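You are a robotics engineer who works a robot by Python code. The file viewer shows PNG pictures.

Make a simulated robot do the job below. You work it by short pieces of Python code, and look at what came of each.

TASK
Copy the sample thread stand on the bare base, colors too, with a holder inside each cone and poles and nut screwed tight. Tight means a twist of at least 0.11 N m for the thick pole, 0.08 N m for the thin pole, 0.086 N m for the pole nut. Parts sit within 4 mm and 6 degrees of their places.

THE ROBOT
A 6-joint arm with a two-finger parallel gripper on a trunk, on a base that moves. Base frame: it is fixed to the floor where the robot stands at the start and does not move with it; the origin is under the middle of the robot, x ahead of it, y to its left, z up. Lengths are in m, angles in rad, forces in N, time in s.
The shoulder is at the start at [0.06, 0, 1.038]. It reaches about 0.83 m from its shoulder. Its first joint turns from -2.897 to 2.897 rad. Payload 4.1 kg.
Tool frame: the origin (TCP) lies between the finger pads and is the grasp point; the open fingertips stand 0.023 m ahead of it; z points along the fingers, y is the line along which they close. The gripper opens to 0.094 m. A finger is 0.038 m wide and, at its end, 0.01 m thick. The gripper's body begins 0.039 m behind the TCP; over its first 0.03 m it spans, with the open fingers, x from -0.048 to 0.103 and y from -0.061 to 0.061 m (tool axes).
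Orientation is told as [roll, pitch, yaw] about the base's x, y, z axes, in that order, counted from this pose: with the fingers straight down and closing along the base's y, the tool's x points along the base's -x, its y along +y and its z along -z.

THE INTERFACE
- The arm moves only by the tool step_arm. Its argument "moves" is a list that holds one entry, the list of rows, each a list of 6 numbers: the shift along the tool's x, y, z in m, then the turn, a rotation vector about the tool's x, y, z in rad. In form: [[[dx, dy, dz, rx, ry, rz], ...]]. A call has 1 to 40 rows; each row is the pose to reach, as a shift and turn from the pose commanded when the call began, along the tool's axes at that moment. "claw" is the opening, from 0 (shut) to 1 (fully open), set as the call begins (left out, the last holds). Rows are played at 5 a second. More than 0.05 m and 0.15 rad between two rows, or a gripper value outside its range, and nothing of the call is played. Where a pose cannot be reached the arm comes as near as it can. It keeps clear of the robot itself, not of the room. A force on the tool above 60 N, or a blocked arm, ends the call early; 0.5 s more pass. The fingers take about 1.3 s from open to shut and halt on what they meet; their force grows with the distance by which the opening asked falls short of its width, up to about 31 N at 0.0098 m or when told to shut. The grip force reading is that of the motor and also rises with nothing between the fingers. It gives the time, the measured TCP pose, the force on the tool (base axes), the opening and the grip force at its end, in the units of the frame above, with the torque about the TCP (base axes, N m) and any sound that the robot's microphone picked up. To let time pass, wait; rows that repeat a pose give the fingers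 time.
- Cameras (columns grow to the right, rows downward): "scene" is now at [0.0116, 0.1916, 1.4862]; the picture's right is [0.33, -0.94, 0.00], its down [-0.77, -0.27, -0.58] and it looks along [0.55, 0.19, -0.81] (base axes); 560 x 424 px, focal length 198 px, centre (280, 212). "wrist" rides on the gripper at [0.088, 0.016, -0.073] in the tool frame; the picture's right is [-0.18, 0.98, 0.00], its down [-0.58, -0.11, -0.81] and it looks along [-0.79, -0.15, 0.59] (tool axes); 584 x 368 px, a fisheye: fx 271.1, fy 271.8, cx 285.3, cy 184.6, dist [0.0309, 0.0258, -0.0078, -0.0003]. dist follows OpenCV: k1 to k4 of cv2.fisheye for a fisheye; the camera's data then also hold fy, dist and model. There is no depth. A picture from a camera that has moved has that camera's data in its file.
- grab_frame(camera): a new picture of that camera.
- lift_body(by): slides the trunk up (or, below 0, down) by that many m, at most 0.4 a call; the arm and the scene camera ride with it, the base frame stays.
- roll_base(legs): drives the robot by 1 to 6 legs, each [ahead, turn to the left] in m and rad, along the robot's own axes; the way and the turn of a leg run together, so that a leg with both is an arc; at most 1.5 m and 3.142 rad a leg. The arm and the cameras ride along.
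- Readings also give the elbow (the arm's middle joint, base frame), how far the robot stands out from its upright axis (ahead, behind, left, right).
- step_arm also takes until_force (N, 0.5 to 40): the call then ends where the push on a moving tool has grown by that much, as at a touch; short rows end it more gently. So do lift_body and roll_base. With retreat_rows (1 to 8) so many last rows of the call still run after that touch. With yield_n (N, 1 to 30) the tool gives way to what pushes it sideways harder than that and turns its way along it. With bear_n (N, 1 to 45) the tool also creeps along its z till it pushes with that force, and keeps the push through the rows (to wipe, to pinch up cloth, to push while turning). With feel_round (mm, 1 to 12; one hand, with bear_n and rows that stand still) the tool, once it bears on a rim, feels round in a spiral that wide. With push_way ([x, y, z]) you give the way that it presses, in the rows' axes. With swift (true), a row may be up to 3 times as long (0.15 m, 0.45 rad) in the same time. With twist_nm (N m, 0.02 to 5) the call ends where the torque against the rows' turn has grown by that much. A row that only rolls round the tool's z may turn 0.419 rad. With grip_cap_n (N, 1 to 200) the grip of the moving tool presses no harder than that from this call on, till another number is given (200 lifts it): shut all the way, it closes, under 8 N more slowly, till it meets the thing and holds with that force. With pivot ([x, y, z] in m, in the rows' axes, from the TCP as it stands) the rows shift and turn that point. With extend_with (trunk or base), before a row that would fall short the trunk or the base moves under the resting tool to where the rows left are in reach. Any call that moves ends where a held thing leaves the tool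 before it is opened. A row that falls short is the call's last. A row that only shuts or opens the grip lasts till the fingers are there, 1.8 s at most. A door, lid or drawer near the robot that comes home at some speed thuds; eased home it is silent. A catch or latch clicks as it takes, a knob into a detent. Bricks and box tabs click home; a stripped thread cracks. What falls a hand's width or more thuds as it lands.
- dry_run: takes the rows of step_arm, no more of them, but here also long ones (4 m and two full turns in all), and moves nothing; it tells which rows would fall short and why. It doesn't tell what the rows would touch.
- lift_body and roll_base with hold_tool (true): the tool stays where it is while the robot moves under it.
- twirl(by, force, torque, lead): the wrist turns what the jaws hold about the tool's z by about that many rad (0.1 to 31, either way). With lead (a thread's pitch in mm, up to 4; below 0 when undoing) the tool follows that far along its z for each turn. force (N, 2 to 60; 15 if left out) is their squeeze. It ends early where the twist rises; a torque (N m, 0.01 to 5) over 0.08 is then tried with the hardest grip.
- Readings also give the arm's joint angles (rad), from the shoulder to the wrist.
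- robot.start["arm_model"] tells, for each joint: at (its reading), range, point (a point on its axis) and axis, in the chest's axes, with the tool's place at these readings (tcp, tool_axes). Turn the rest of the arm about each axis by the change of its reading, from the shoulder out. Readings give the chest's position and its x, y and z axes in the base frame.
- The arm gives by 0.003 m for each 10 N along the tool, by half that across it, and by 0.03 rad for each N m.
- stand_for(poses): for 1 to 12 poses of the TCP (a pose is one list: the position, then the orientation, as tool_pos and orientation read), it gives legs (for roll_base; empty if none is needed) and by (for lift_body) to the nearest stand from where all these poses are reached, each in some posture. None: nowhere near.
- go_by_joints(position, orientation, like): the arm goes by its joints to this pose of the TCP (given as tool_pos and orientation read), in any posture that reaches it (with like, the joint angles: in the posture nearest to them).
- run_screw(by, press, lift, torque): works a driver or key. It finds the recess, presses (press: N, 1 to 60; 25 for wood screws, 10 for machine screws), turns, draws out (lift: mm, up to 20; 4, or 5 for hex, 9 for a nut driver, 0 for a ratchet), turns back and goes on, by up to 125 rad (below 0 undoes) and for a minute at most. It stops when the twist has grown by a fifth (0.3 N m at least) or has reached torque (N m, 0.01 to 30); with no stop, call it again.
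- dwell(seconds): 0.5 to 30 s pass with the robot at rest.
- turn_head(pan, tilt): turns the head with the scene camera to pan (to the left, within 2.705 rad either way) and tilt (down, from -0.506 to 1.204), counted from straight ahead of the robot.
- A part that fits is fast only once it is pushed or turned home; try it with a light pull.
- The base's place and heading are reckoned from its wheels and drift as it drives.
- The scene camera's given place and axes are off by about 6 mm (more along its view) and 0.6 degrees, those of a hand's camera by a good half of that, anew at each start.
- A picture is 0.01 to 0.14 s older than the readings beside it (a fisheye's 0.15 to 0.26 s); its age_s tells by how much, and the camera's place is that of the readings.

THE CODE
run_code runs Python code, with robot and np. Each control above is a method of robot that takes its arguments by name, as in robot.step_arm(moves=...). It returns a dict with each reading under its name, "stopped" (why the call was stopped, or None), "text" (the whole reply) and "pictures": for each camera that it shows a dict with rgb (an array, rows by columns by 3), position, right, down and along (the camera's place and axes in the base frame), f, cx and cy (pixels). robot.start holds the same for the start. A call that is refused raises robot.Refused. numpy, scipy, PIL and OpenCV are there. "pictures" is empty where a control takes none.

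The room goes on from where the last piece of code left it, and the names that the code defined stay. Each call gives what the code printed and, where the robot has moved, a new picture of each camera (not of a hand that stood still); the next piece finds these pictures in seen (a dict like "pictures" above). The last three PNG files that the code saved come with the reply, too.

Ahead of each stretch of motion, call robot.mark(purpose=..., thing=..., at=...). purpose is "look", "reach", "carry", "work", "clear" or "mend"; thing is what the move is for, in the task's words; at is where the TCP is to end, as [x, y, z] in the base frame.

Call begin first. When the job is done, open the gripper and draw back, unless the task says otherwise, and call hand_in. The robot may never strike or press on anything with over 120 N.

Request:
begin()

```text
The code runs in /workdir/runs/start0.
time_s: 0.0
tool_pos: [0.3933, -0.1657, 1.0308]
orientation: [-0.001, 0.002, 0.0]
ft_force: [0.8, 0.0, 0.2]
ft_torque: [-0.06, -0.04, 0.0]
opening: 0.094
finger_force: 0.1
joint angles: [0.461, 0.086, 0.0, 2.012, 0.0, 1.045, -0.461]
elbow: [0.1161, -0.0293, 1.3473]
trunk travel left (down, up): [-0.468, 0.122]
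robot x, y, heading: [0.0009, 0.0009, 0.004]
stands out: [0.446, 0.255, 0.299, 0.268]
chest position: [-0.0006, 0.0004, 1.0385]
chest axes: [[1.0, 0.0, 0.0], [0.0, 1.0, 0.0], [0.0, 0.0, 1.0]]
head pan, tilt: [0.339, 0.953]
at 0 s; pictures: scene, wrist
```

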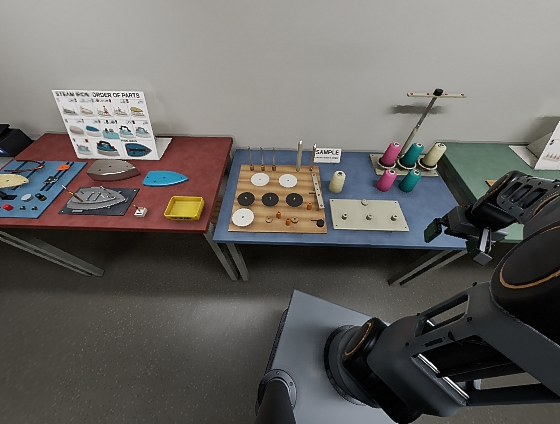

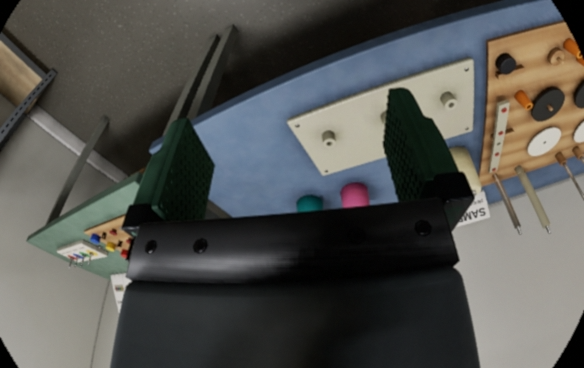

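```python
import numpy as np, cv2, json
from PIL import Image
s=robot.start
print(s.keys())
for k,v in s.items():
    if k not in('pictures',): print(k, v)
for k,p in s['pictures'].items():
    print(k,{a:(b if a!='rgb' else b.shape) for a,b in p.items()})
im=s['pictures']['scene']['rgb']
Image.fromarray(im[70:260,200:480]).resize((1400,950),Image.LANCZOS).save('a.png')
im=s['pictures']['wrist']['rgb']
Image.fromarray(im).resize((1460,920),Image.LANCZOS).save('b.png')
```

```text
dict_keys(['stopped', 'text', 'time_s', 'tool_pos', 'orientation', 'ft_force', 'ft_torque', 'opening', 'finger_force', 'joint angles', 'elbow', 'trunk travel left (down, up)', 'robot x, y, heading', 'stands out', 'chest position', 'chest axes', 'head pan, tilt', 'pictures', 'arm_model'])
stopped None
text time_s: 0.0
tool_pos: [0.3933, -0.1657, 1.0308]
orientation: [-0.001, 0.002, 0.0]
ft_force: [0.8, 0.0, 0.2]
ft_torque: [-0.06, -0.04, 0.0]
opening: 0.094
finger_force: 0.1
joint angles: [0.461, 0.086, 0.0, 2.012, 0.0, 1.045, -0.461]
elbow: [0.1161, -0.0293, 1.3473]
trunk travel left (down, up): [-0.468, 0.122]
robot x, y, heading: [0.0009, 0.0009, 0.004]
stands out: [0.446, 0.255, 0.299, 0.268]
chest position: [-0.0006, 0.0004, 1.0385]
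chest axes: [[1.0, 0.0, 0.0], [0.0, 1.0, 0.0], [0.0, 0.0, 1.0]]
head pan, tilt: [0.339, 0.953]
time_s 0.0
tool_pos [0.3933, -0.1657, 1.0308]
orientation [-0.001, 0.002, 0.0]
ft_force [0.8, 0.0, 0.2]
ft_torque [-0.06, -0.04, 0.0]
opening 0.094
finger_force 0.1
joint angles [0.461, 0.086, 0.0, 2.012, 0.0, 1.045, -0.461]
elbow [0.1161, -0.0293, 1.3473]
trunk travel left (down, up) [-0.468, 0.122]
robot x, y, heading [0.0009, 0.0009, 0.004]
stands out [0.446, 0.255, 0.299, 0.268]
chest position [-0.0006, 0.0004, 1.0385]
chest axes [[1.0, 0.0, 0.0], [0.0, 1.0, 0.0], [0.0, 0.0, 1.0]]
head pan, tilt [0.339, 0.953]
arm_model {'at': [0.46024, 0.08465, 0.0, 2.01202, -0.00017, 1.04493, -0.46024], 'range': [[-2.86234, 2.86234], [-1.46608, 2.05949], [0.0, 0.0], [0.03491, 2.56563], [-2.86234, 2.86234], [-2.00713, 2.00713], [-3.00197, 3.00197]], 'point': [[0.06, 0.0, -0.1608], [0.06, 0.0, 0.0001], [0.0671, -0.0035, 0.0934], [0.116, -0.0278, 0.3081], [0.2158, -0.0773, 0.2853], [0.3933, -0.1653, 0.1703], [0.3933, -0.1653, 0.1003]], 'axis': [[0.0, 0.0, -1.0], [0.4442, 0.8959, 0.0], [0.0, 0.0, 0.0], [0.4442, 0.8959, 0.0], [0.7749, -0.3842, -0.502], [0.4442, 0.8959, -0.0001], [-0.0001, 0.0, -1.0]], 'slides': [False, False, False, False, False, False, False], 'tcp': [0.3933, -0.1653, -0.0067], 'tool_axes': [[-1.0, 0.0, 0.0001], [0.0, 1.0, 0.0], [-0.0001, 0.0, -1.0]]}
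scene {'position': array([0.0116, 0.1916, 1.4862]), 'right': array([ 0.3319, -0.9433,  0.    ]), 'down': array([-0.7685, -0.2704, -0.5799]), 'along': array([ 0.547 ,  0.1924, -0.8147]), 'f': 197.8, 'cx': 280.0, 'cy': 212.0, 'age_s': 0.122, 'rgb': (424, 560, 3)}
wrist {'position': array([ 0.3045, -0.1509,  1.1054]), 'right': array([0.1842, 0.9829, 0.0014]), 'down': array([ 0.5811, -0.11  ,  0.8064]), 'along': array([ 0.7927, -0.1477, -0.5915]), 'f': 271.1, 'cx': 285.3, 'cy': 184.6, 'fy': 271.8, 'dist': array([ 0.0309,  0.0258, -0.0078, -0.0003]), 'model': 'fisheye', 'age_s': 0.234, 'rgb': (368, 584, 3)}
at 0 s; pictures: a.png, b.png
```

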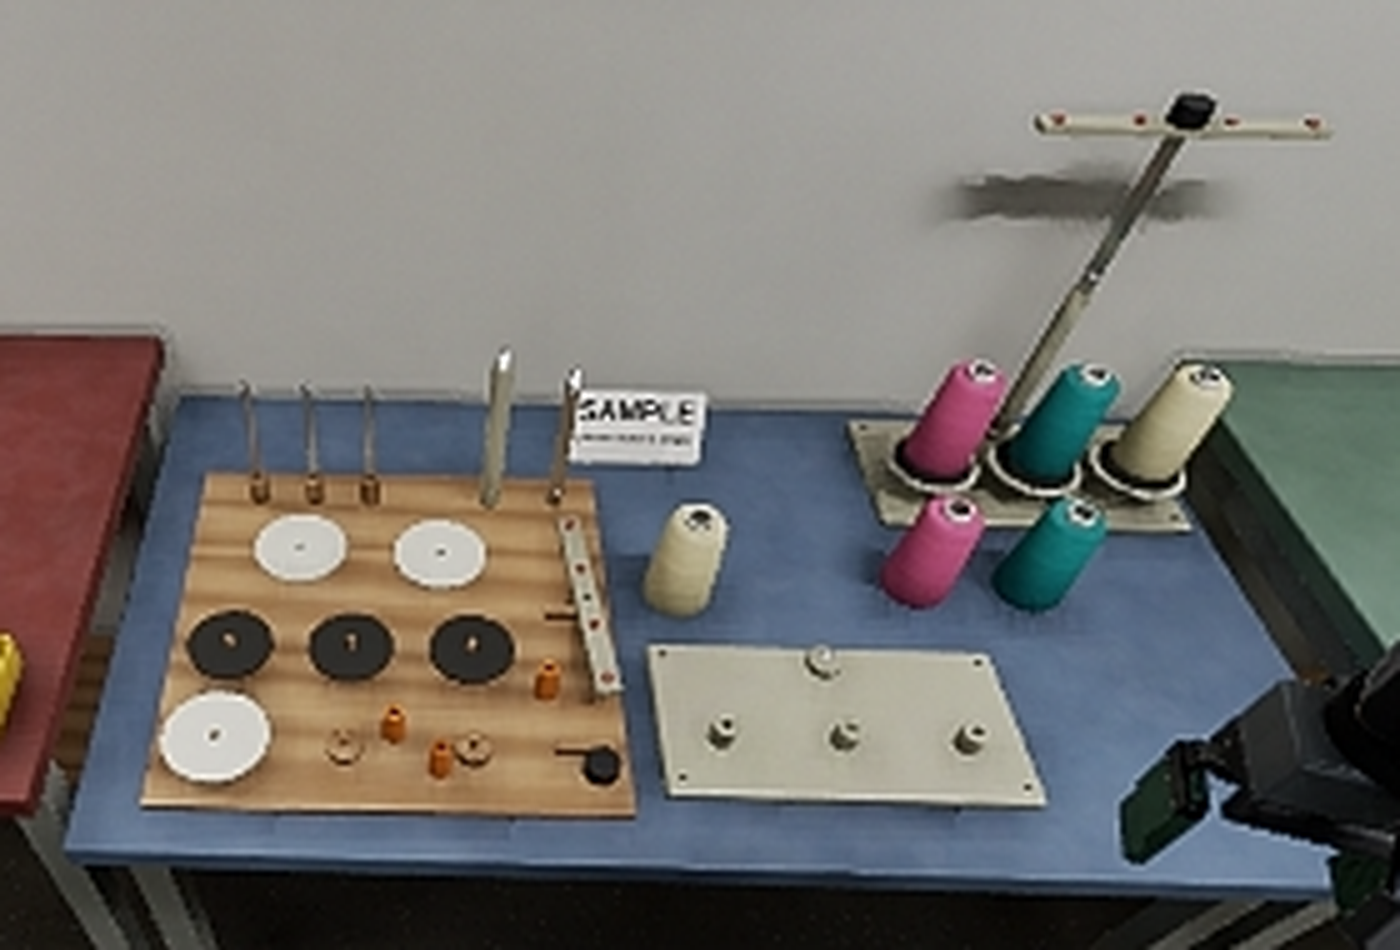

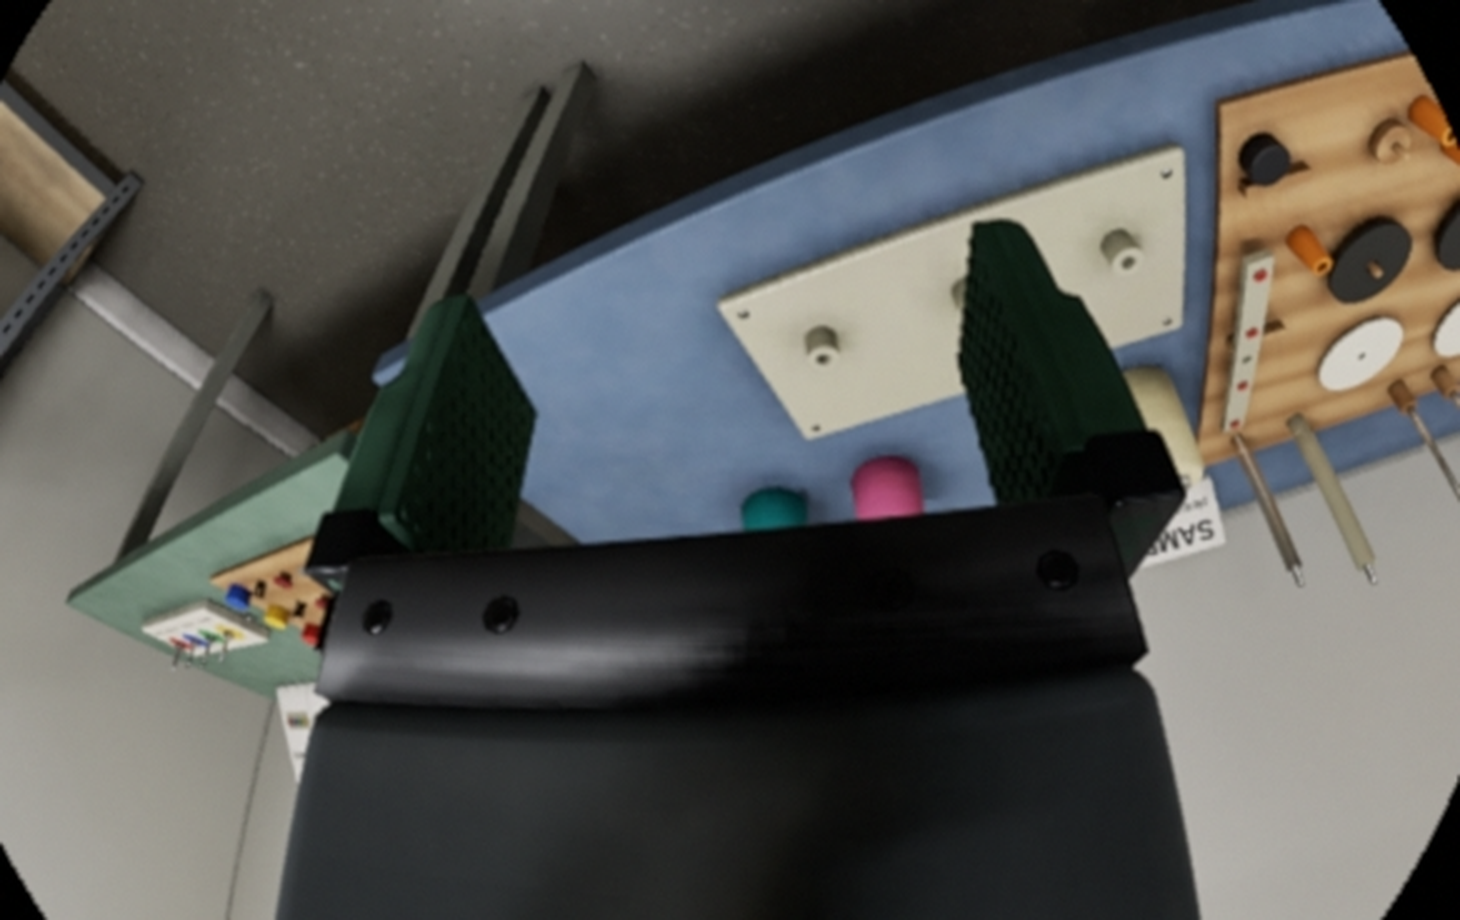

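```python
from scipy.spatial.transform import Rotation as Rot
def cam_R(p): return np.array([p['right'],p['down'],p['along']],float)
def ray(p,u,v):
    if p.get('model')=='fisheye':
        K=np.array([[p['f'],0,p['cx']],[0,p['fy'],p['cy']],[0,0,1.]])
        x=(u-p['cx'])/p['f']; y=(v-p['cy'])/p['fy']; td=np.hypot(x,y); th=td
        k=p['dist']
        for _ in range(20):
            f=th*(1+k[0]*th**2+k[1]*th**4+k[2]*th**6+k[3]*th**8)-td
            df=1+3*k[0]*th**2+5*k[1]*th**4+7*k[2]*th**6+9*k[3]*th**8
            th-=f/df
        d=np.array([np.sin(th)*x/max(td,1e-9),np.sin(th)*y/max(td,1e-9),np.cos(th)])
    else:
        d=np.array([(u-p['cx'])/p['f'],(v-p['cy'])/p['f'],1.])
    d=cam_R(p).T@d
    return np.array(p['position'],float),d/np.linalg.norm(d)
def proj(p,X):
    X=np.asarray(X,float); c=(X-np.array(p['position']))@cam_R(p).T
    if p.get('model')=='fisheye':
        r=np.hypot(c[...,0],c[...,1]); th=np.arctan2(r,c[...,2]); k=p['dist']
        td=th*(1+k[0]*th**2+k[1]*th**4+k[2]*th**6+k[3]*th**8)
        return np.stack([p['cx']+p['f']*td*c[...,0]/np.maximum(r,1e-12),p['cy']+p['fy']*td*c[...,1]/np.maximum(r,1e-12)],-1)
    return np.stack([p['cx']+p['f']*c[...,0]/c[...,2],p['cy']+p['f']*c[...,1]/c[...,2]],-1)
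def onz(p,u,v,z):
    o,d=ray(p,u,v); return o+d*(z-o[2])/d[2]
def tri(obs):
    A=np.zeros((3,3));b=np.zeros(3);rs=[]
    for p,u,v in obs:
        o,d=ray(p,u,v);M=np.eye(3)-np.outer(d,d);A+=M;b+=M@o;rs.append((o,d))
    X=np.linalg.solve(A,b)
    return X,[float(np.linalg.norm(np.cross(X-o,d))) for o,d in rs]
np.set_printoptions(precision=4,suppress=True,linewidth=150)
S0=s['pictures']['scene'];W0=s['pictures']['wrist']
def sa(x,y): return (S0,200+(x+.5)/5-.5,70+(y+.5)/5-.5)
def wb(x,y): return (W0,(x+.5)/2.5-.5,(y+.5)/2.5-.5)
pairs={'base FL screw':(sa(682,777),wb(1167,173)),'base FR screw':(sa(1028,787),wb(743,315)),'base BL':(sa(662,653),wb(1167,322)),'base BR':(sa(978,662),wb(816,428)),
'boss L':(sa(727,724),wb(1127,260)),'boss R':(sa(975,735),wb(822,358)),'nut':(sa(603,765),wb(1270,163)),'thick top':(sa(505,350),wb(1373,582)),'thin top':(sa(576,372),wb(1300,584)),
'white2':(sa(440,552),wb(1362,356)),'black3 peg':(sa(472,642),wb(1378,273)),'holder':(sa(548,665),wb(1323,266)),'tray FR':(sa(634,812),wb(1220,103)),'bar red1':(sa(608,678),wb(1260,275)),'bar red4':(sa(570,525),wb(1234,424)),
'thick bot':(sa(490,500),wb(1297,422))}
for k,v in pairs.items(): print(k,*tri(v))
fr=[robot.grab_frame(camera='scene') for i in range(12)]
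print(fr[0].keys(), fr[0]['text'])
av=np.mean([f['pictures']['scene']['rgb'].astype(float) for f in fr],0).astype(np.uint8)
Image.fromarray(av[80:200,300:480]).resize((1440,960),Image.BICUBIC).save('a.png')
Image.fromarray(av[130:245,220:350]).resize((1300,1150),Image.BICUBIC).save('b.png')
```

```text
base FL screw [0.5351 0.1102 0.7352] [0.002893935966559434, 0.0028939359665597765]
base FR screw [ 0.6426 -0.1914  0.715 ] [0.0026861792852934316, 0.0026861792852933284]
base BL [0.6733 0.1528 0.7348] [0.005021415882981915, 0.005021415882981768]
base BR [ 0.7747 -0.145   0.7236] [0.004990972531290164, 0.004990972531290118]
boss L [0.5915 0.0836 0.7549] [0.003417645223867274, 0.0034176452238673634]
boss R [ 0.6676 -0.1354  0.7418] [0.005862237998534676, 0.005862237998534835]
nut [0.5157 0.1798 0.7505] [0.004520484899108917, 0.0045204848991088975]
thick top [0.8256 0.3698 0.9272] [0.008192078534189835, 0.008192078534189774]
thin top [0.8471 0.3023 0.905 ] [0.008893227400815223, 0.008893227400815605]
white2 [0.7224 0.397  0.7464] [0.006450888850471189, 0.0064508888504713376]
black3 peg [0.6038 0.3274 0.7625] [0.006030765693166059, 0.006030765693166261]
holder [0.5915 0.2516 0.7704] [0.003654213288929732, 0.003654213288929773]
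tray FR [0.4874 0.143  0.7291] [0.0012733800443961339, 0.0012733800443961484]
bar red1 [0.6002 0.196  0.766 ] [0.00492877941050557, 0.004928779410505816]
bar red4 [0.8093 0.2781 0.7446] [0.007216567724194892, 0.007216567724194895]
thick bot [0.822  0.3706 0.742 ] [0.007993549301493767, 0.00799354930149372]
dict_keys(['stopped', 'text', 'taken', 'pictures']) taken
at 0 s; pictures: a.png, b.png
```

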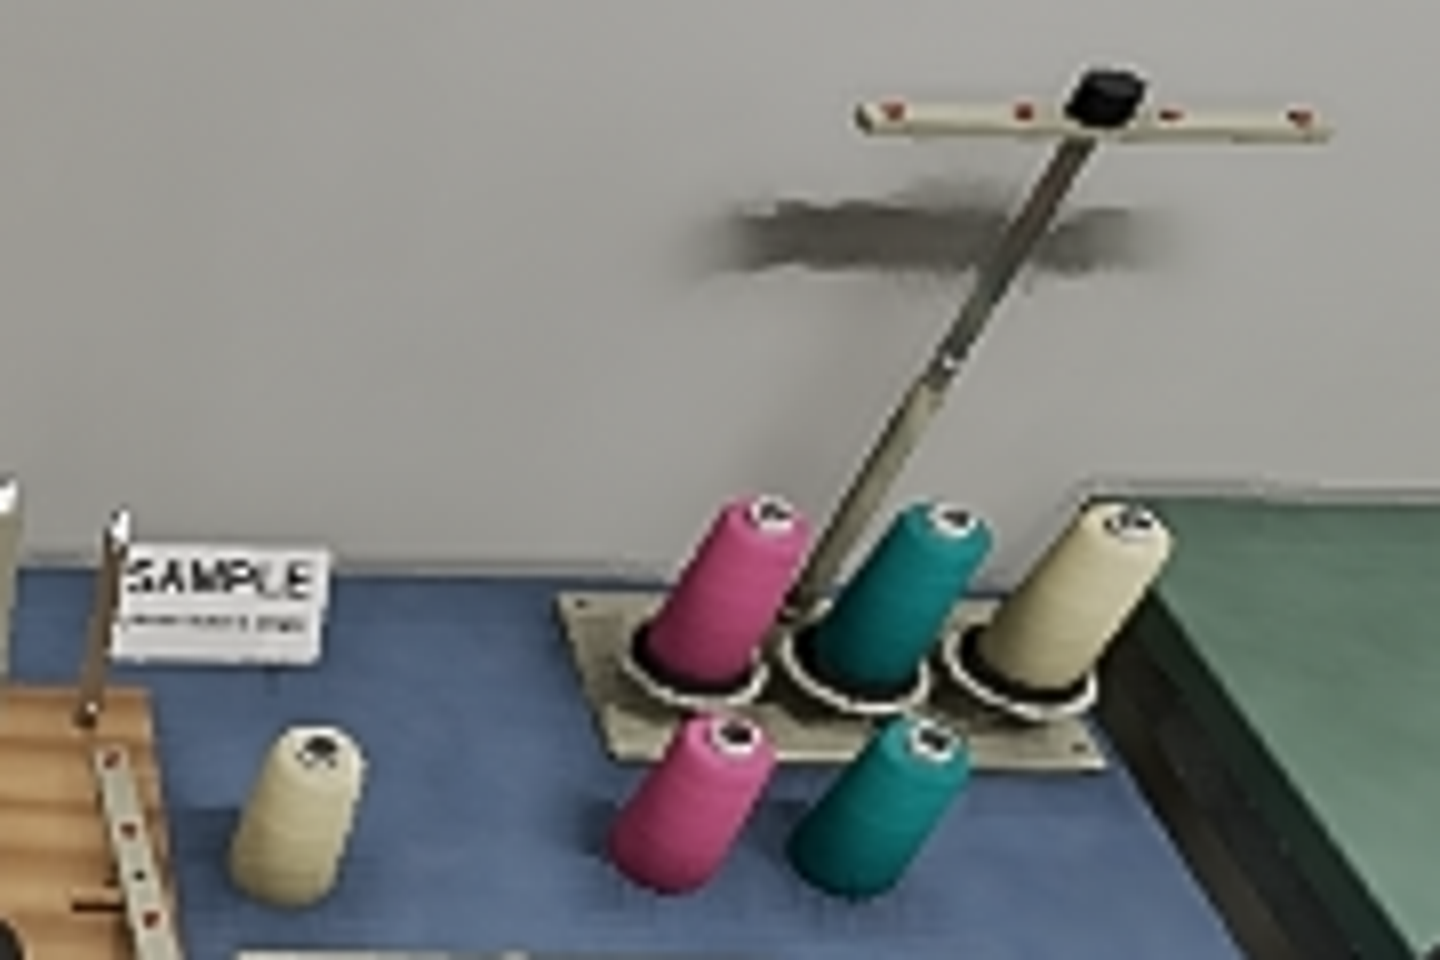

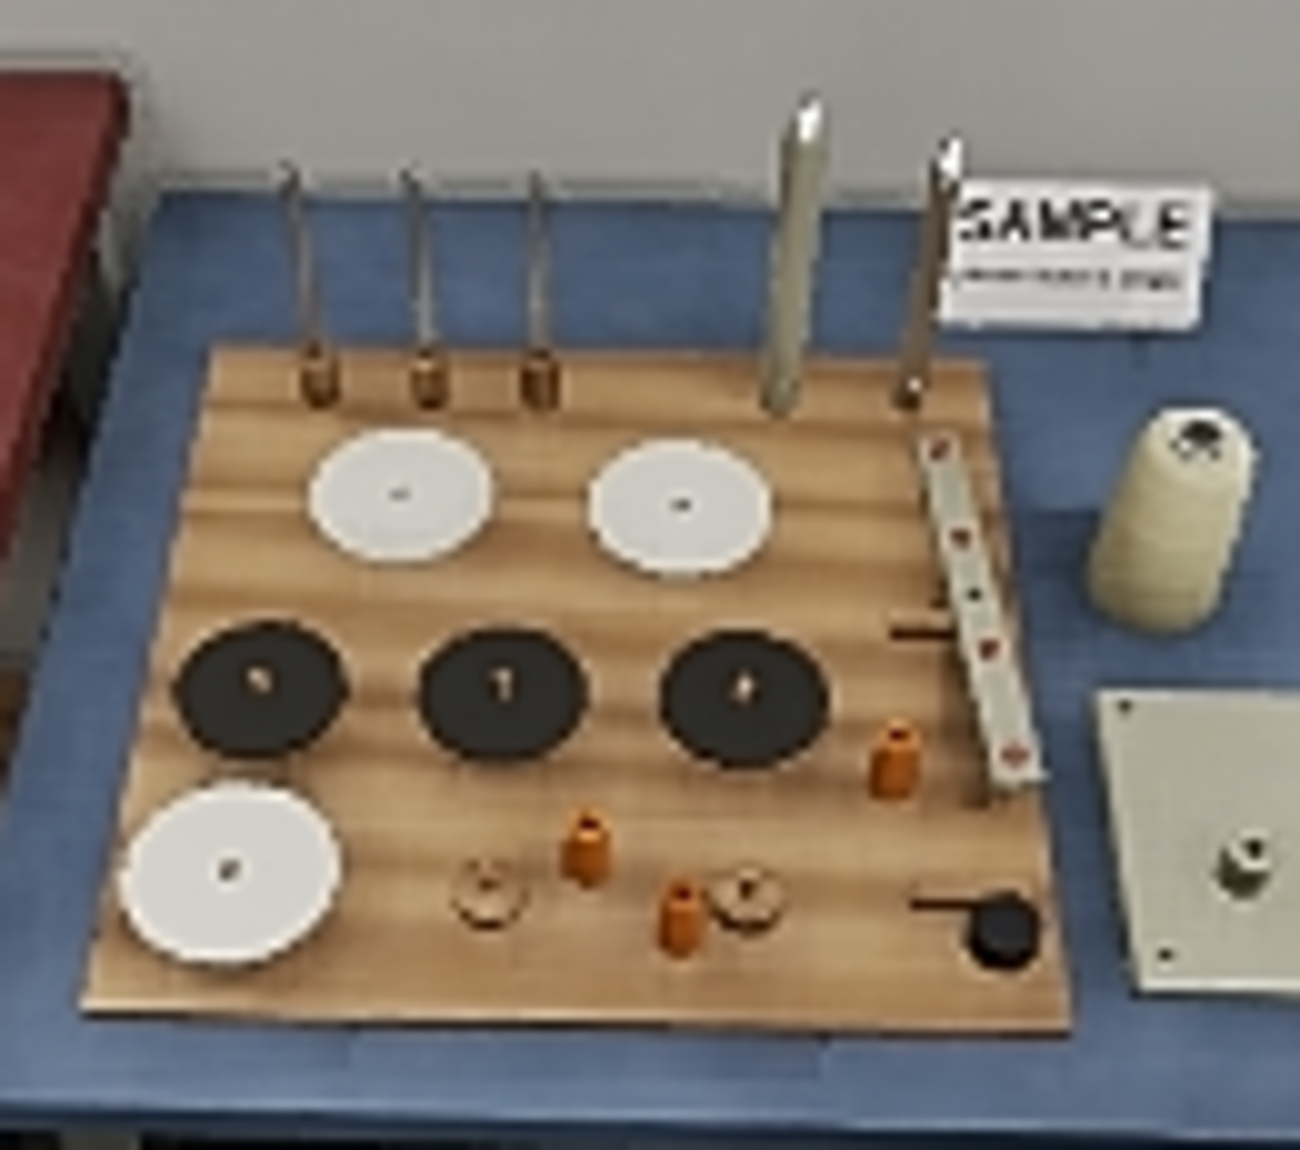

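```python
Image.fromarray(av[230:424,200:480]).resize((1400,970),Image.BICUBIC).save('a.png')
for z in (0.5,0.6,0.7,0.75,0.8):
    print(z,'corner',onz(S0,295,290,z),'edge',onz(S0,385,322,z),'left',onz(S0,268,375,z),'arm base',onz(S0,358,362,z),'mast',onz(S0,278,388,z))
zt=0.72
for n,(x,y) in {'tFL':(70,848),'tFR':(1325,880),'tBL':(183,398),'tBR':(1150,425)}.items():
    print(n,onz(*sa(x,y),zt))
def sb(x,y): return (S0,220+(x+.5)/10-.5,130+(y+.5)/10-.5)
def sc(x,y): return (S0,300+(x+.5)/8-.5,80+(y+.5)/8-.5)
items={'trayFL':(sb(82,1008),.732),'trayFR':(sb(1070,1028),.732),'trayBL':(sb(213,347),.732),'trayBR':(sb(987,363),.732),
'pin1':(sb(320,362),.755),'pin2':(sb(428,362),.755),'pin3':(sb(540,362),.755),'thick':(sb(778,402),.732),'thin':(sb(908,400),.732),
'w1':(sb(400,494),.745),'w1L':(sb(308,494),.745),'w1R':(sb(495,494),.745),'w2':(sb(682,504),.745),'w3':(sb(229,870),.75),'w3L':(sb(118,872),.75),'w3R':(sb(342,870),.75),
'b1':(sb(262,690),.75),'b1L':(sb(173,690),.75),'b1R':(sb(349,690),.75),'b2':(sb(503,694),.75),'b3':(sb(745,698),.75),
'h1':(sb(588,820),.77),'h2':(sb(683,892),.77),'h3':(sb(898,735),.77),'nut':(sb(1005,930),.75),'bar':(sb(973,594),.755),
'bossL':(sa(727,724),.75),'bossM':(sa(850,731),.75),'bossR':(sa(975,735),.75),'bossP':(sa(825,657),.75),
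'cream':(sc(285,865),.72),'pink':(sc(662,845),.72),'teal':(sc(845,850),.72),'cream top':(sc(320,745),.83),'pink top':(sc(735,735),.83),'teal top':(sc(932,740),.83)}
h=0.33
Rt=np.array([[np.cos(h),np.sin(h),0],[-np.sin(h),np.cos(h),0],[0,0,1]])
P0={}
for k,(o,z) in items.items():
    P0[k]=onz(*o,z); print(k,P0[k],Rt@P0[k])
```

```text
0.5 corner [0.266  0.2051 0.5   ] edge [ 0.2681 -0.2062  0.5   ] left [-0.0696  0.212   0.5   ] arm base [ 0.0864 -0.1108  0.5   ] mast [-0.0923  0.1629  0.5   ]
0.6 corner [0.2402 0.2037 0.6   ] edge [ 0.2421 -0.1659  0.6   ] left [-0.0614  0.21    0.6   ] arm base [ 0.0788 -0.0801  0.6   ] mast [-0.0817  0.1659  0.6   ]
0.7 corner [0.2144 0.2023 0.7   ] edge [ 0.2161 -0.1255  0.7   ] left [-0.0531  0.2079  0.7   ] arm base [ 0.0712 -0.0495  0.7   ] mast [-0.0712  0.1688  0.7   ]
0.75 corner [0.2015 0.2016 0.75  ] edge [ 0.2031 -0.1054  0.75  ] left [-0.049   0.2069  0.75  ] arm base [ 0.0674 -0.0341  0.75  ] mast [-0.0659  0.1702  0.75  ]
0.8 corner [0.1886 0.201  0.8   ] edge [ 0.1901 -0.0852  0.8   ] left [-0.0449  0.2058  0.8   ] arm base [ 0.0636 -0.0188  0.8   ] mast [-0.0607  0.1717  0.8   ]
tFL [0.2942 0.5958 0.72  ]
tFR [ 0.6209 -0.4241  0.72  ]
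tBL [0.8834 0.7835 0.72  ]
tBR [ 1.2218 -0.333   0.72  ]
trayFL [0.3486 0.5533 0.732 ] [0.509  0.4105 0.732 ]
trayFR [0.4826 0.1421 0.732 ] [ 0.5026 -0.022   0.732 ]
trayBL [0.757  0.6883 0.732 ] [0.9392 0.4059 0.732 ]
trayBR [0.8891 0.2727 0.732 ] [ 0.9295 -0.0301  0.732 ]
pin1 [0.7426 0.6129 0.755 ] [0.9012 0.3392 0.755 ]
pin2 [0.7621 0.5575 0.755 ] [0.9017 0.2804 0.755 ]
pin3 [0.7824 0.5    0.755 ] [0.9022 0.2195 0.755 ]
thick [0.8198 0.3744 0.732 ] [0.8968 0.0885 0.732 ]
thin [0.8451 0.3071 0.732 ] [0.899  0.0167 0.732 ]
w1 [0.6736 0.5376 0.745 ] [0.8115 0.2903 0.745 ]
w1L [0.6576 0.5829 0.745 ] [0.8111 0.3384 0.745 ]
w1R [0.69   0.4908 0.745 ] [0.8119 0.2408 0.745 ]
w2 [0.7156 0.3965 0.745 ] [0.8054 0.1432 0.745 ]
w3 [0.4262 0.5163 0.75  ] [0.5705 0.3504 0.75  ]
w3L [0.4087 0.5629 0.75  ] [0.569  0.4001 0.75  ]
w3R [0.4431 0.4684 0.75  ] [0.5709 0.2996 0.75  ]
b1 [0.5261 0.5469 0.75  ] [0.6749 0.3469 0.75  ]
b1L [0.5119 0.5872 0.75  ] [0.6746 0.3896 0.75  ]
b1R [0.5399 0.5075 0.75  ] [0.6753 0.3051 0.75  ]
b2 [0.5622 0.4368 0.75  ] [0.6734 0.2311 0.75  ]
b3 [0.5983 0.3267 0.75  ] [0.6719 0.1152 0.75  ]
h1 [0.4923 0.3685 0.77  ] [0.5852 0.1891 0.77  ]
h2 [0.4699 0.3167 0.77  ] [0.5471 0.1473 0.77  ]
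h3 [0.5848 0.2503 0.77  ] [0.6344 0.0473 0.77  ]
nut [0.5106 0.1803 0.75  ] [0.5415 0.0051 0.75  ]
bar [0.6951 0.2387 0.755 ] [0.735  0.0006 0.755 ]
bossL [0.591  0.0833 0.75  ] [ 0.5861 -0.1127  0.75  ]
bossM [ 0.6201 -0.0224  0.75  ] [ 0.5794 -0.2222  0.75  ]
bossR [ 0.6529 -0.1288  0.75  ] [ 0.5759 -0.3334  0.75  ]
bossP [0.7    0.0072 0.75  ] [ 0.6646 -0.2201  0.75  ]
cream [0.7682 0.1529 0.72  ] [ 0.7763 -0.1043  0.72  ]
pink [ 0.8681 -0.0779  0.72  ] [ 0.796 -0.355  0.72 ]
teal [ 0.9033 -0.1913  0.72  ] [ 0.7926 -0.4737  0.72  ]
cream top [0.7618 0.156  0.83  ] [ 0.7713 -0.0993  0.83  ]
pink top [ 0.8525 -0.0759  0.83  ] [ 0.7819 -0.348   0.83  ]
teal top [ 0.8868 -0.1864  0.83  ] [ 0.7786 -0.4637  0.83  ]
at 0 s; pictures: a.png
```

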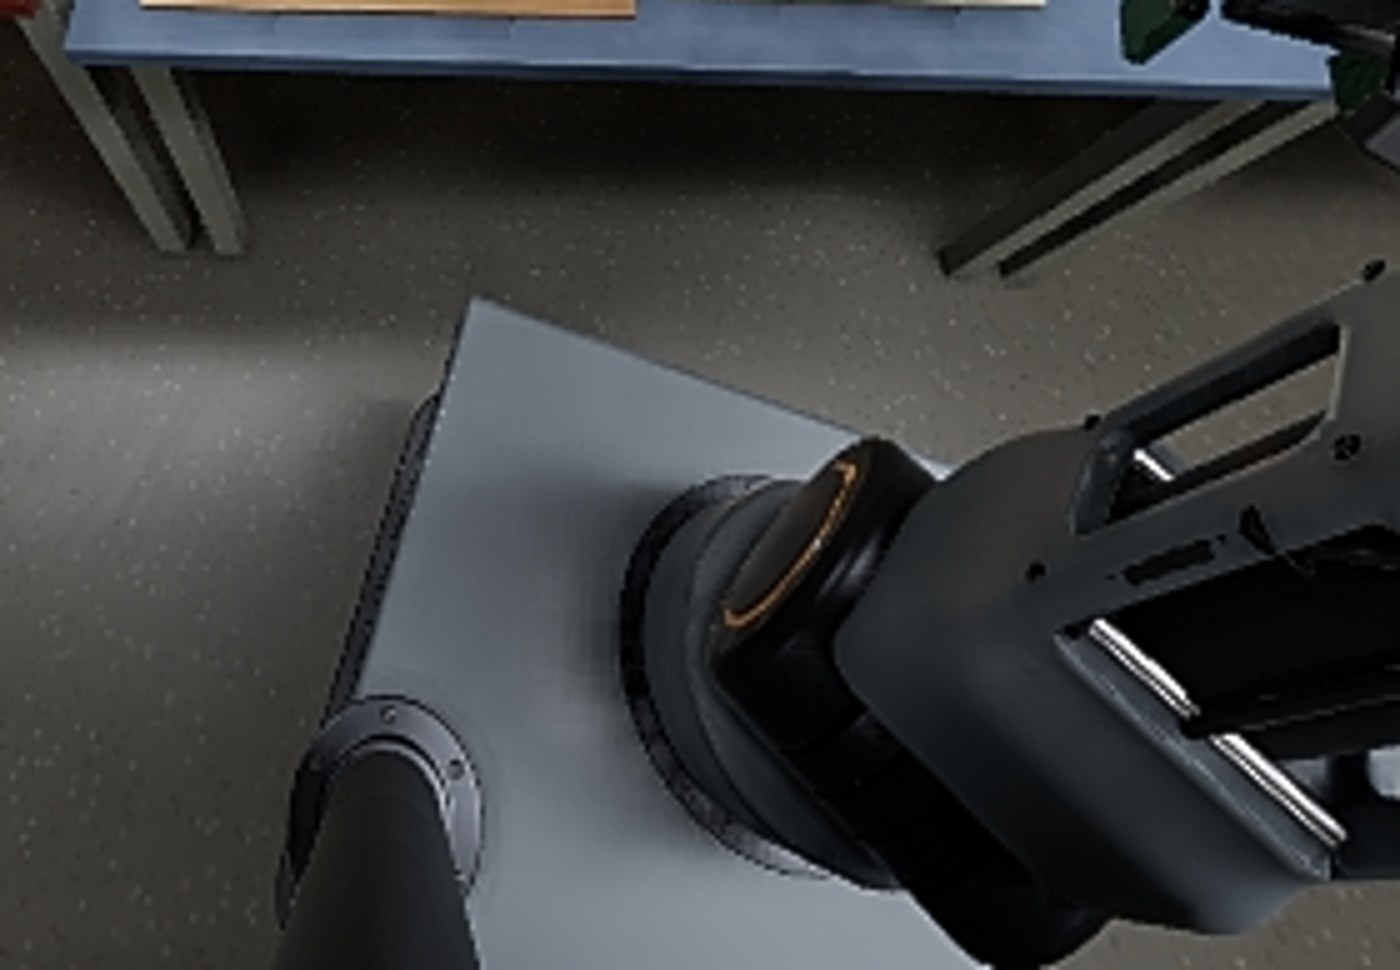

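```python
def rect(p,img,z,u0,u1,v0,v1,res=0.0005,R=None,interp=cv2.INTER_CUBIC):
    # top view on plane z; up = +u, left = +v
    R=Rt if R is None else R
    us=np.arange(u1,u0,-res);vs=np.arange(v1,v0,-res)
    U,V=np.meshgrid(us,vs,indexing='ij')
    X=np.stack([U,V,np.full_like(U,z)],-1)@R
    uv=proj(p,X).astype(np.float32)
    return cv2.remap(img,uv[...,0],uv[...,1],interp)
h=0.31
Rt=np.array([[np.cos(h),np.sin(h),0],[-np.sin(h),np.cos(h),0],[0,0,1]])
fw=[robot.grab_frame(camera='wrist') for i in range(8)]
aw=np.mean([f['pictures']['wrist']['rgb'].astype(float) for f in fw],0).astype(np.uint8)
def grid(im,u1,v1,res,step=0.05):
    im=im.copy();H,W=im.shape[:2]
    for u in np.arange(np.floor(u1/step)*step,u1-H*res,-step):
        y=int(round((u1-u)/res));cv2.line(im,(0,y),(12,y),(255,255,0),1);cv2.putText(im,'%.2f'%u,(14,y+4),0,0.4,(255,255,0),1)
    for v in np.arange(np.floor(v1/step)*step,v1-W*res,-step):
        x=int(round((v1-v)/res));cv2.line(im,(x,0),(x,12),(255,255,0),1);cv2.putText(im,'%.2f'%v,(x-14,24),0,0.4,(255,255,0),1)
    return im
Image.fromarray(grid(rect(S0,av,0.745,0.45,1.0,-0.1,0.5),1.0,0.5,0.0005)).save('a.png')
Image.fromarray(grid(rect(W0,aw,0.745,0.45,1.0,-0.1,0.5),1.0,0.5,0.0005)).save('b.png')
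Image.fromarray(aw[10:240,440:584]).resize((144*6,230*6),Image.BICUBIC).rotate(180).save('c.png')
```

```text
at 0 s; pictures: a.png, b.png, c.png
```

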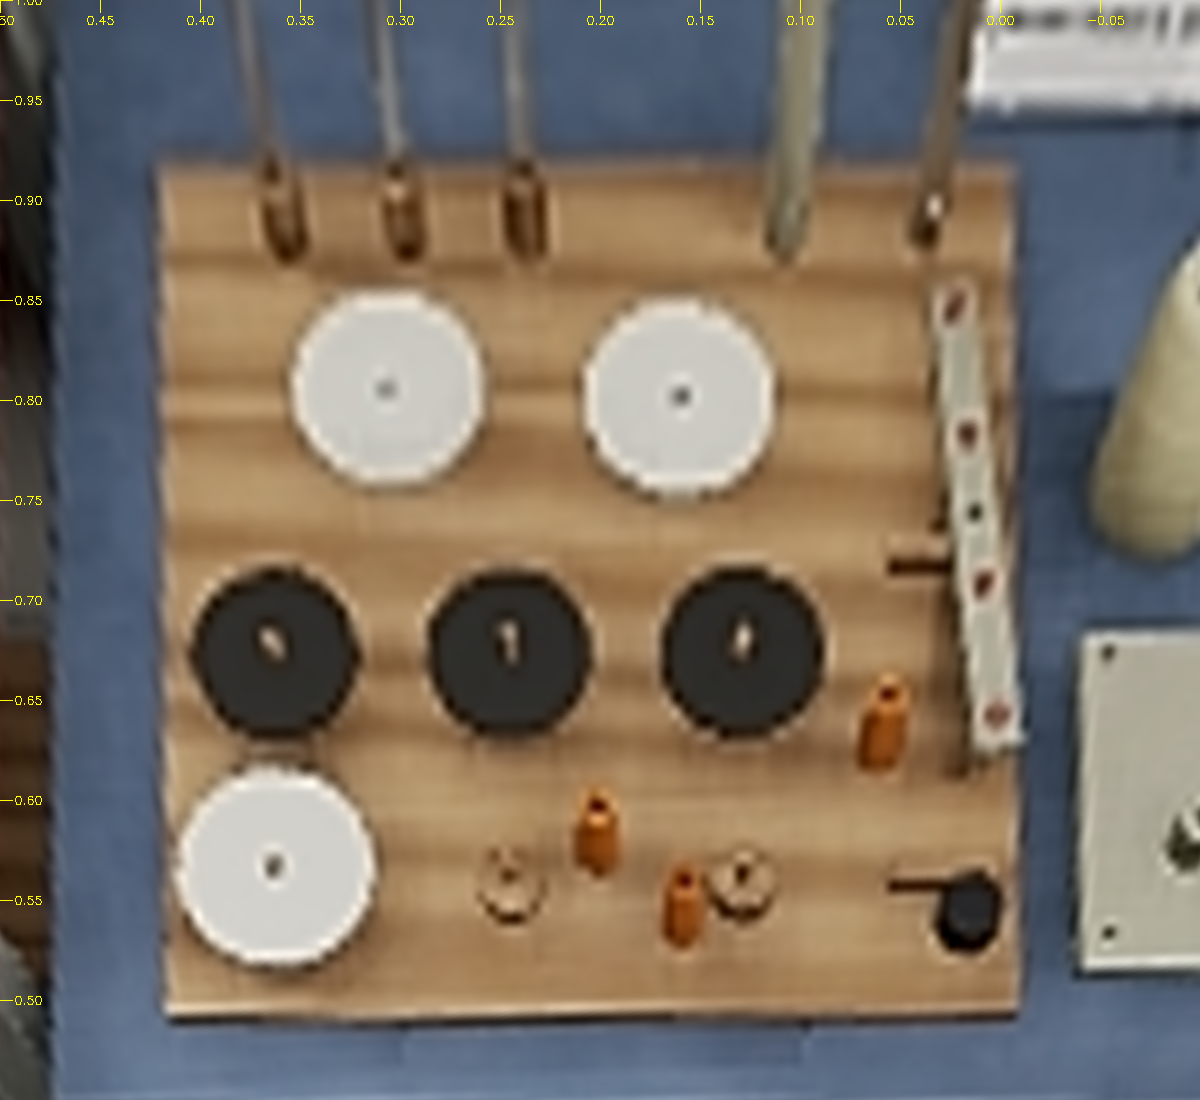

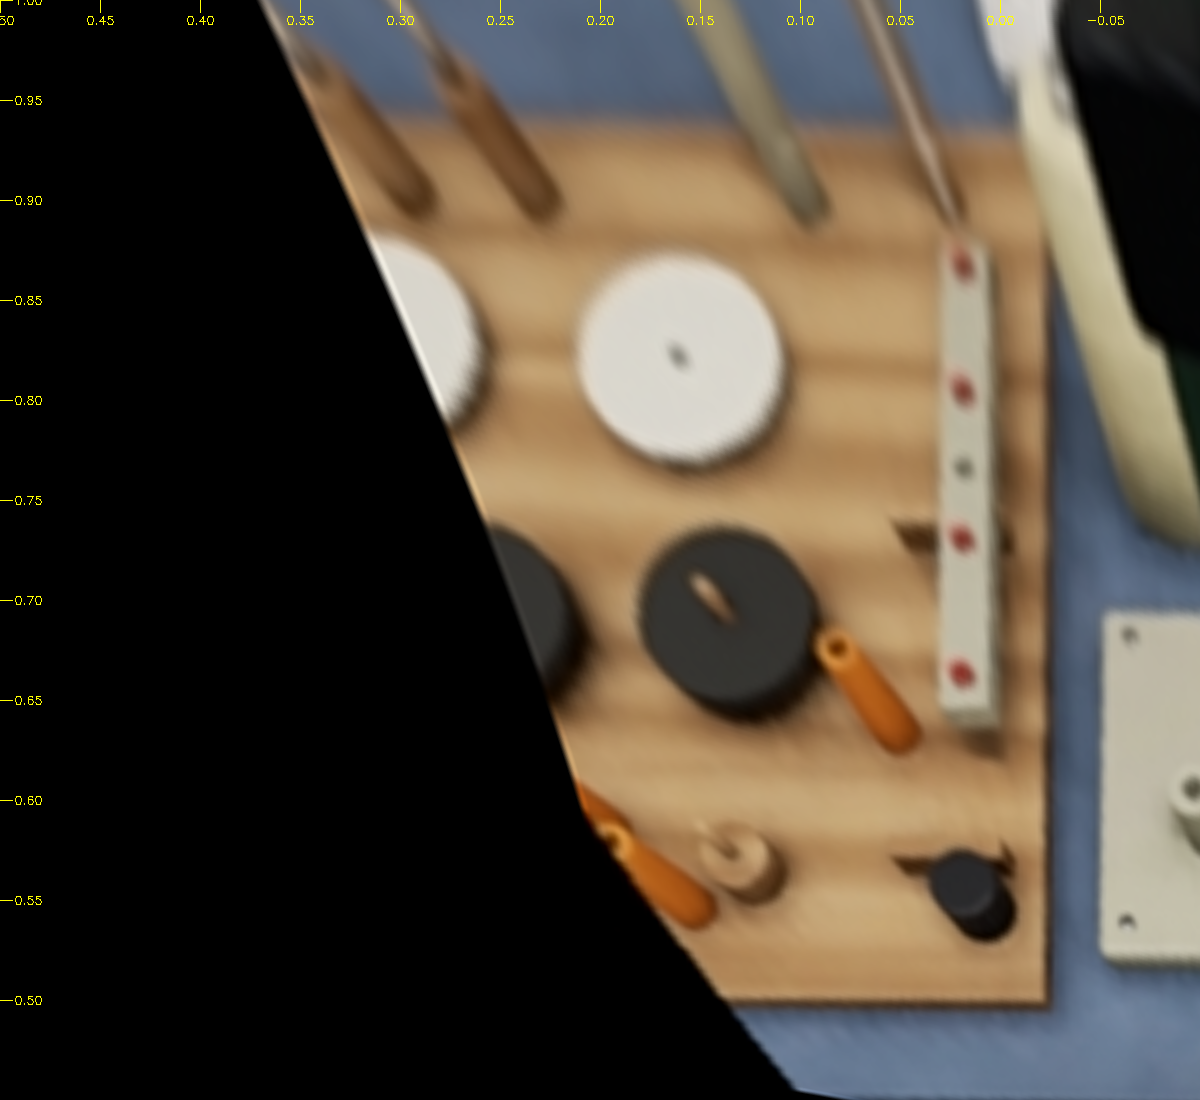

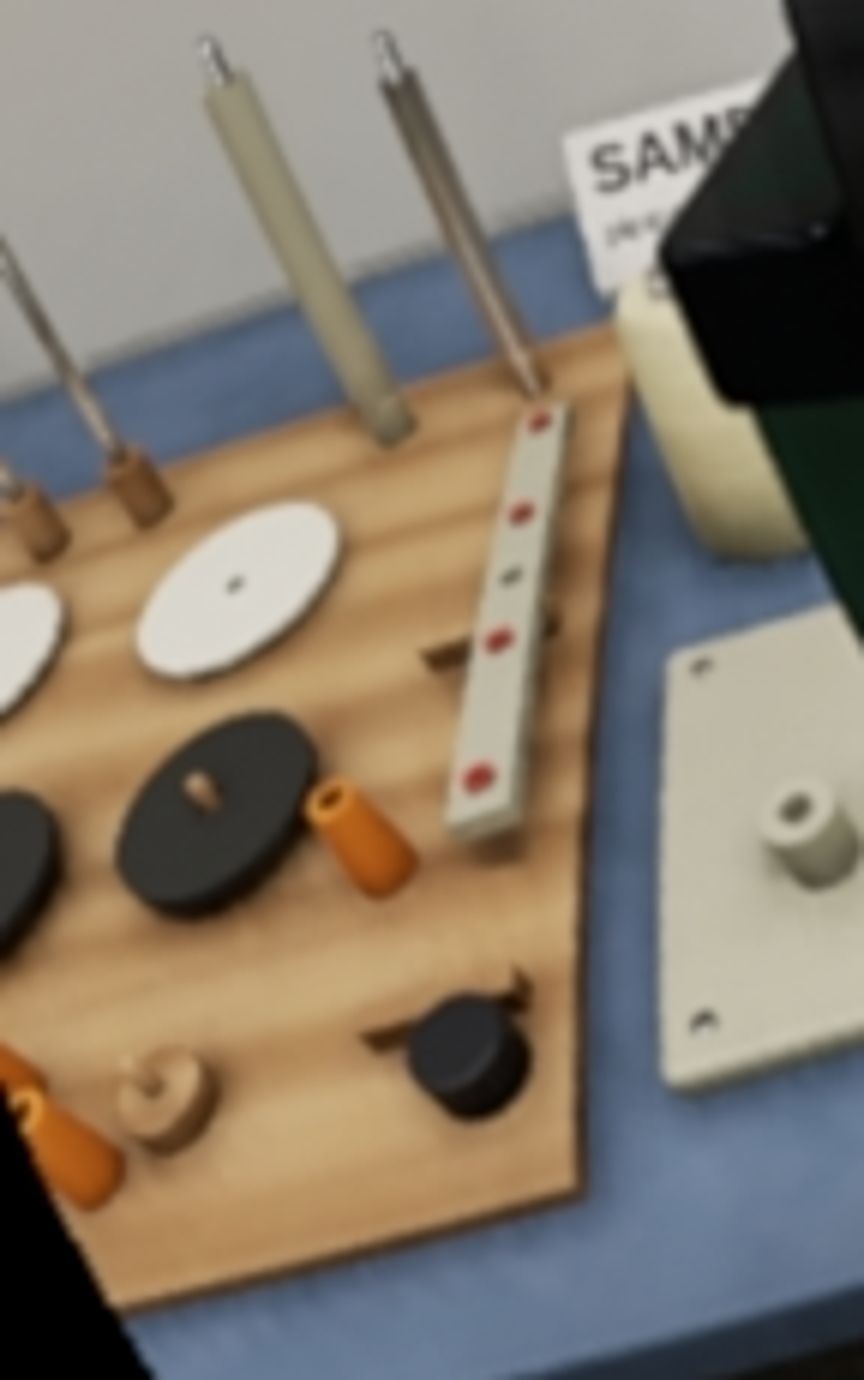

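```python
am=s['arm_model']
AX=np.array(am['axis']);PT=np.array(am['point']);AT=np.array(am['at']);RG=np.array(am['range'])
def fk(q):
    R=np.eye(3);t=np.zeros(3);pts=[]
    for i in range(7):
        pts.append(R@PT[i]+t)
        if i==2: continue
        a=AX[i]/np.linalg.norm(AX[i]);Ri=Rot.from_rotvec(a*(q[i]-AT[i])).as_matrix()
        t=R@(PT[i]-Ri@PT[i])+t;R=R@Ri
    return R@np.array(am['tcp'])+t,R@np.array(am['tool_axes']).T,np.array(pts)
for e in (0.035,0.2,0.3,0.4,0.5,0.6,0.8,1.0,2.0,2.4,2.565):
    q=AT.copy();q[3]=e;p,R,pts=fk(q);print(e,np.linalg.norm(pts[5]-pts[1]))
R0=np.diag([-1.,1,-1])
def Rori(o): return Rot.from_euler('xyz',o).as_matrix()@R0
def ori(R): return Rot.from_matrix(R@R0.T).as_euler('xyz')
def T2B(u,v,z): return Rt.T@np.array([u,v,z])
poses=[list(T2B(*p))+[0,0,h] for p in [(0.894,0.357,0.90),(0.58,-0.32,0.80),(0.668,-0.207,1.12),(0.545,0.016,0.76)]]
r=robot.stand_for(poses=poses);print(r['text'])
poses=[list(T2B(*p))+[0,0,h] for p in [(0.894,0.357,0.90),(0.79,-0.45,0.83)]]
r=robot.stand_for(poses=poses);print(r['text'])
# flange circle -> plate height
pp=[(620,625),(640,540),(690,490),(740,475),(640,740),(700,820),(780,868)]
for z in (0.7,0.75,0.8,0.85):
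    X=np.array([onz(S0,200+(x+.5)/5-.5,230+(y+.5)/5-.5,z)[:2] for x,y in pp]);print(z,np.linalg.norm(X-[0.06,0],axis=1))
```

```text
0.035 0.6502209179721521
0.2 0.6530470078087236
0.3 0.6526008251028174
0.4 0.6505257889281633
0.5 0.6468271079953662
0.6 0.6415140673641546
0.8 0.6261022870451258
1.0 0.6044451797671081
2.0 0.41216887459416895
2.4 0.3035839409612512
2.565 0.2550934846319868
legs: [[0.0, 0.785], [0.3182, 0.0], [0.0, -0.785]]
by: 0.1
legs: [[0.0, 0.321], [0.4743, 0.0], [0.0, -0.321]]
by: 0.1
0.7 [0.0577 0.07   0.0886 0.1048 0.0675 0.0829 0.1031]
0.75 [0.0665 0.0738 0.0848 0.0954 0.0725 0.0806 0.0936]
0.8 [0.0753 0.0788 0.083  0.0879 0.0785 0.0804 0.0859]
0.85 [0.0842 0.0848 0.0834 0.0827 0.0853 0.0821 0.0806]
at 0 s; pictures: scene, wrist
```

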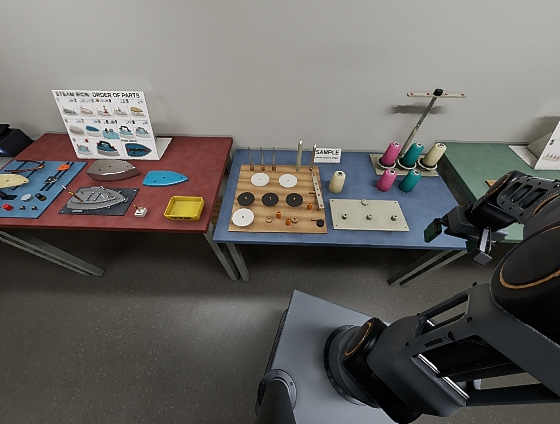

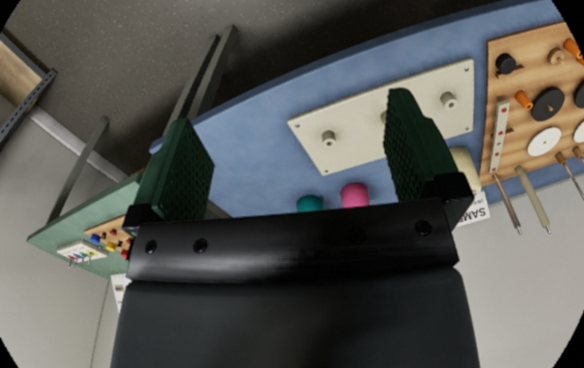

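```python
def brief(r):
    print({k:r[k] for k in ('stopped','time_s','tool_pos','orientation','ft_force','ft_torque','opening','finger_force') if k in r})
robot.mark(purpose='reach',thing='spool pins on the parts tray',at=[float(x) for x in T2B(0.63,-0.07,1.03)])
u0,v0=0.238,0.095
b=np.arctan2(v0,u0);L=np.hypot(u0,v0)*b/np.sin(b)
r=robot.roll_base(legs=[[0,h+2*b],[L,-2*b]]);print(r['text'])
r=robot.turn_head(pan=-0.4,tilt=0.98);print(r['text'])
```

```text
time_s: 5.2
tool_pos: [0.6203, 0.1332, 1.0328]
orientation: [0.0, -0.001, 0.309]
ft_force: [0.6, -0.1, 0.1]
ft_torque: [0.0, 0.01, 0.03]
opening: 0.094
finger_force: 0.1
joint angles: [0.461, 0.084, 0.0, 2.011, 0.0, 1.047, -0.461]
elbow: [0.3147, 0.1796, 1.345]
trunk travel left (down, up): [-0.468, 0.122]
robot x, y, heading: [0.1941, 0.17, 0.309]
stands out: [0.446, 0.261, 0.299, 0.268]
chest position: [0.1966, 0.1707, 1.0388]
chest axes: [[0.9521, 0.3058, 0.0003], [-0.3058, 0.9521, -0.0001], [-0.0003, 0.0, 1.0]]
head pan, tilt: [0.339, 0.953]
time_s: 6.6
tool_pos: [0.6205, 0.1331, 1.0326]
orientation: [0.0, -0.001, 0.309]
ft_force: [0.0, -0.1, 0.0]
ft_torque: [0.0, 0.02, -0.03]
opening: 0.094
finger_force: 0.0
joint angles: [0.461, 0.084, 0.0, 2.011, 0.0, 1.045, -0.461]
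elbow: [0.3147, 0.1796, 1.345]
trunk travel left (down, up): [-0.468, 0.122]
robot x, y, heading: [0.1941, 0.17, 0.309]
stands out: [0.446, 0.261, 0.27, 0.268]
chest position: [0.1967, 0.1707, 1.0388]
chest axes: [[0.9521, 0.3057, 0.0], [-0.3057, 0.9521, 0.0], [0.0, 0.0, 1.0]]
head pan, tilt: [-0.398, 0.977]
at 7 s; pictures: scene, wrist
```

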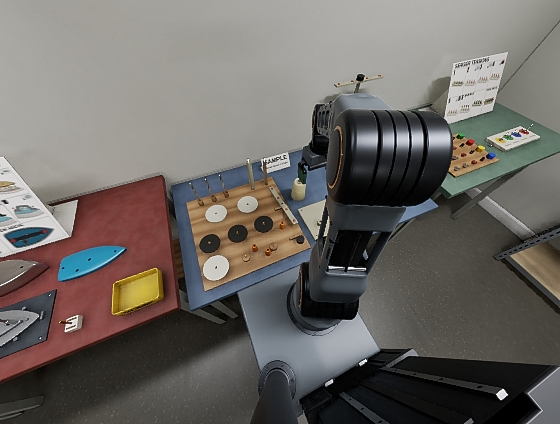

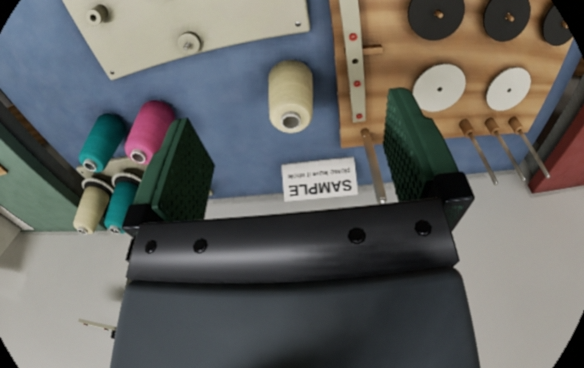

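```python
V={}
def snap(name,cam='wrist',n=6):
    fs=[robot.grab_frame(camera=cam)['pictures'][cam] for i in range(n)]
    p=dict(fs[-1]);p['rgb']=np.clip(np.mean([f['rgb'].astype(float) for f in fs],0)+.5,0,255).astype(np.uint8)
    V[name]=p;return p
def crop(p,x0,y0,x1,y1,k,fn,ticks=10):
    im=np.array(Image.fromarray(p['rgb'][y0:y1,x0:x1]).resize(((x1-x0)*k,(y1-y0)*k),Image.BICUBIC))
    for x in range((x0//ticks+1)*ticks,x1,ticks):
        X=int((x-x0+.5)*k);cv2.line(im,(X,0),(X,7),(255,255,0),1)
        if x%(2*ticks)==0: cv2.putText(im,str(x),(X-12,20),0,0.4,(255,255,0),1)
    for y in range((y0//ticks+1)*ticks,y1,ticks):
        Y=int((y-y0+.5)*k);cv2.line(im,(0,Y),(7,Y),(255,255,0),1)
        if y%(2*ticks)==0: cv2.putText(im,str(y),(9,Y+4),0,0.4,(255,255,0),1)
    Image.fromarray(im).save(fn);return im
V['S0']=dict(S0,rgb=av);V['W0']=dict(W0,rgb=aw)
S1=snap('S1','scene',12);W1=snap('W1')
crop(W1,320,0,584,220,5,'a.png');crop(W1,50,0,330,250,5,'b.png');crop(S1,175,145,325,305,8,'c.png')
print(S1['position'],W1['position'])
```

```text
[0.1622 0.3043 1.4843] [0.5317 0.1204 1.1055]
at 7 s; pictures: a.png, b.png, c.png
```

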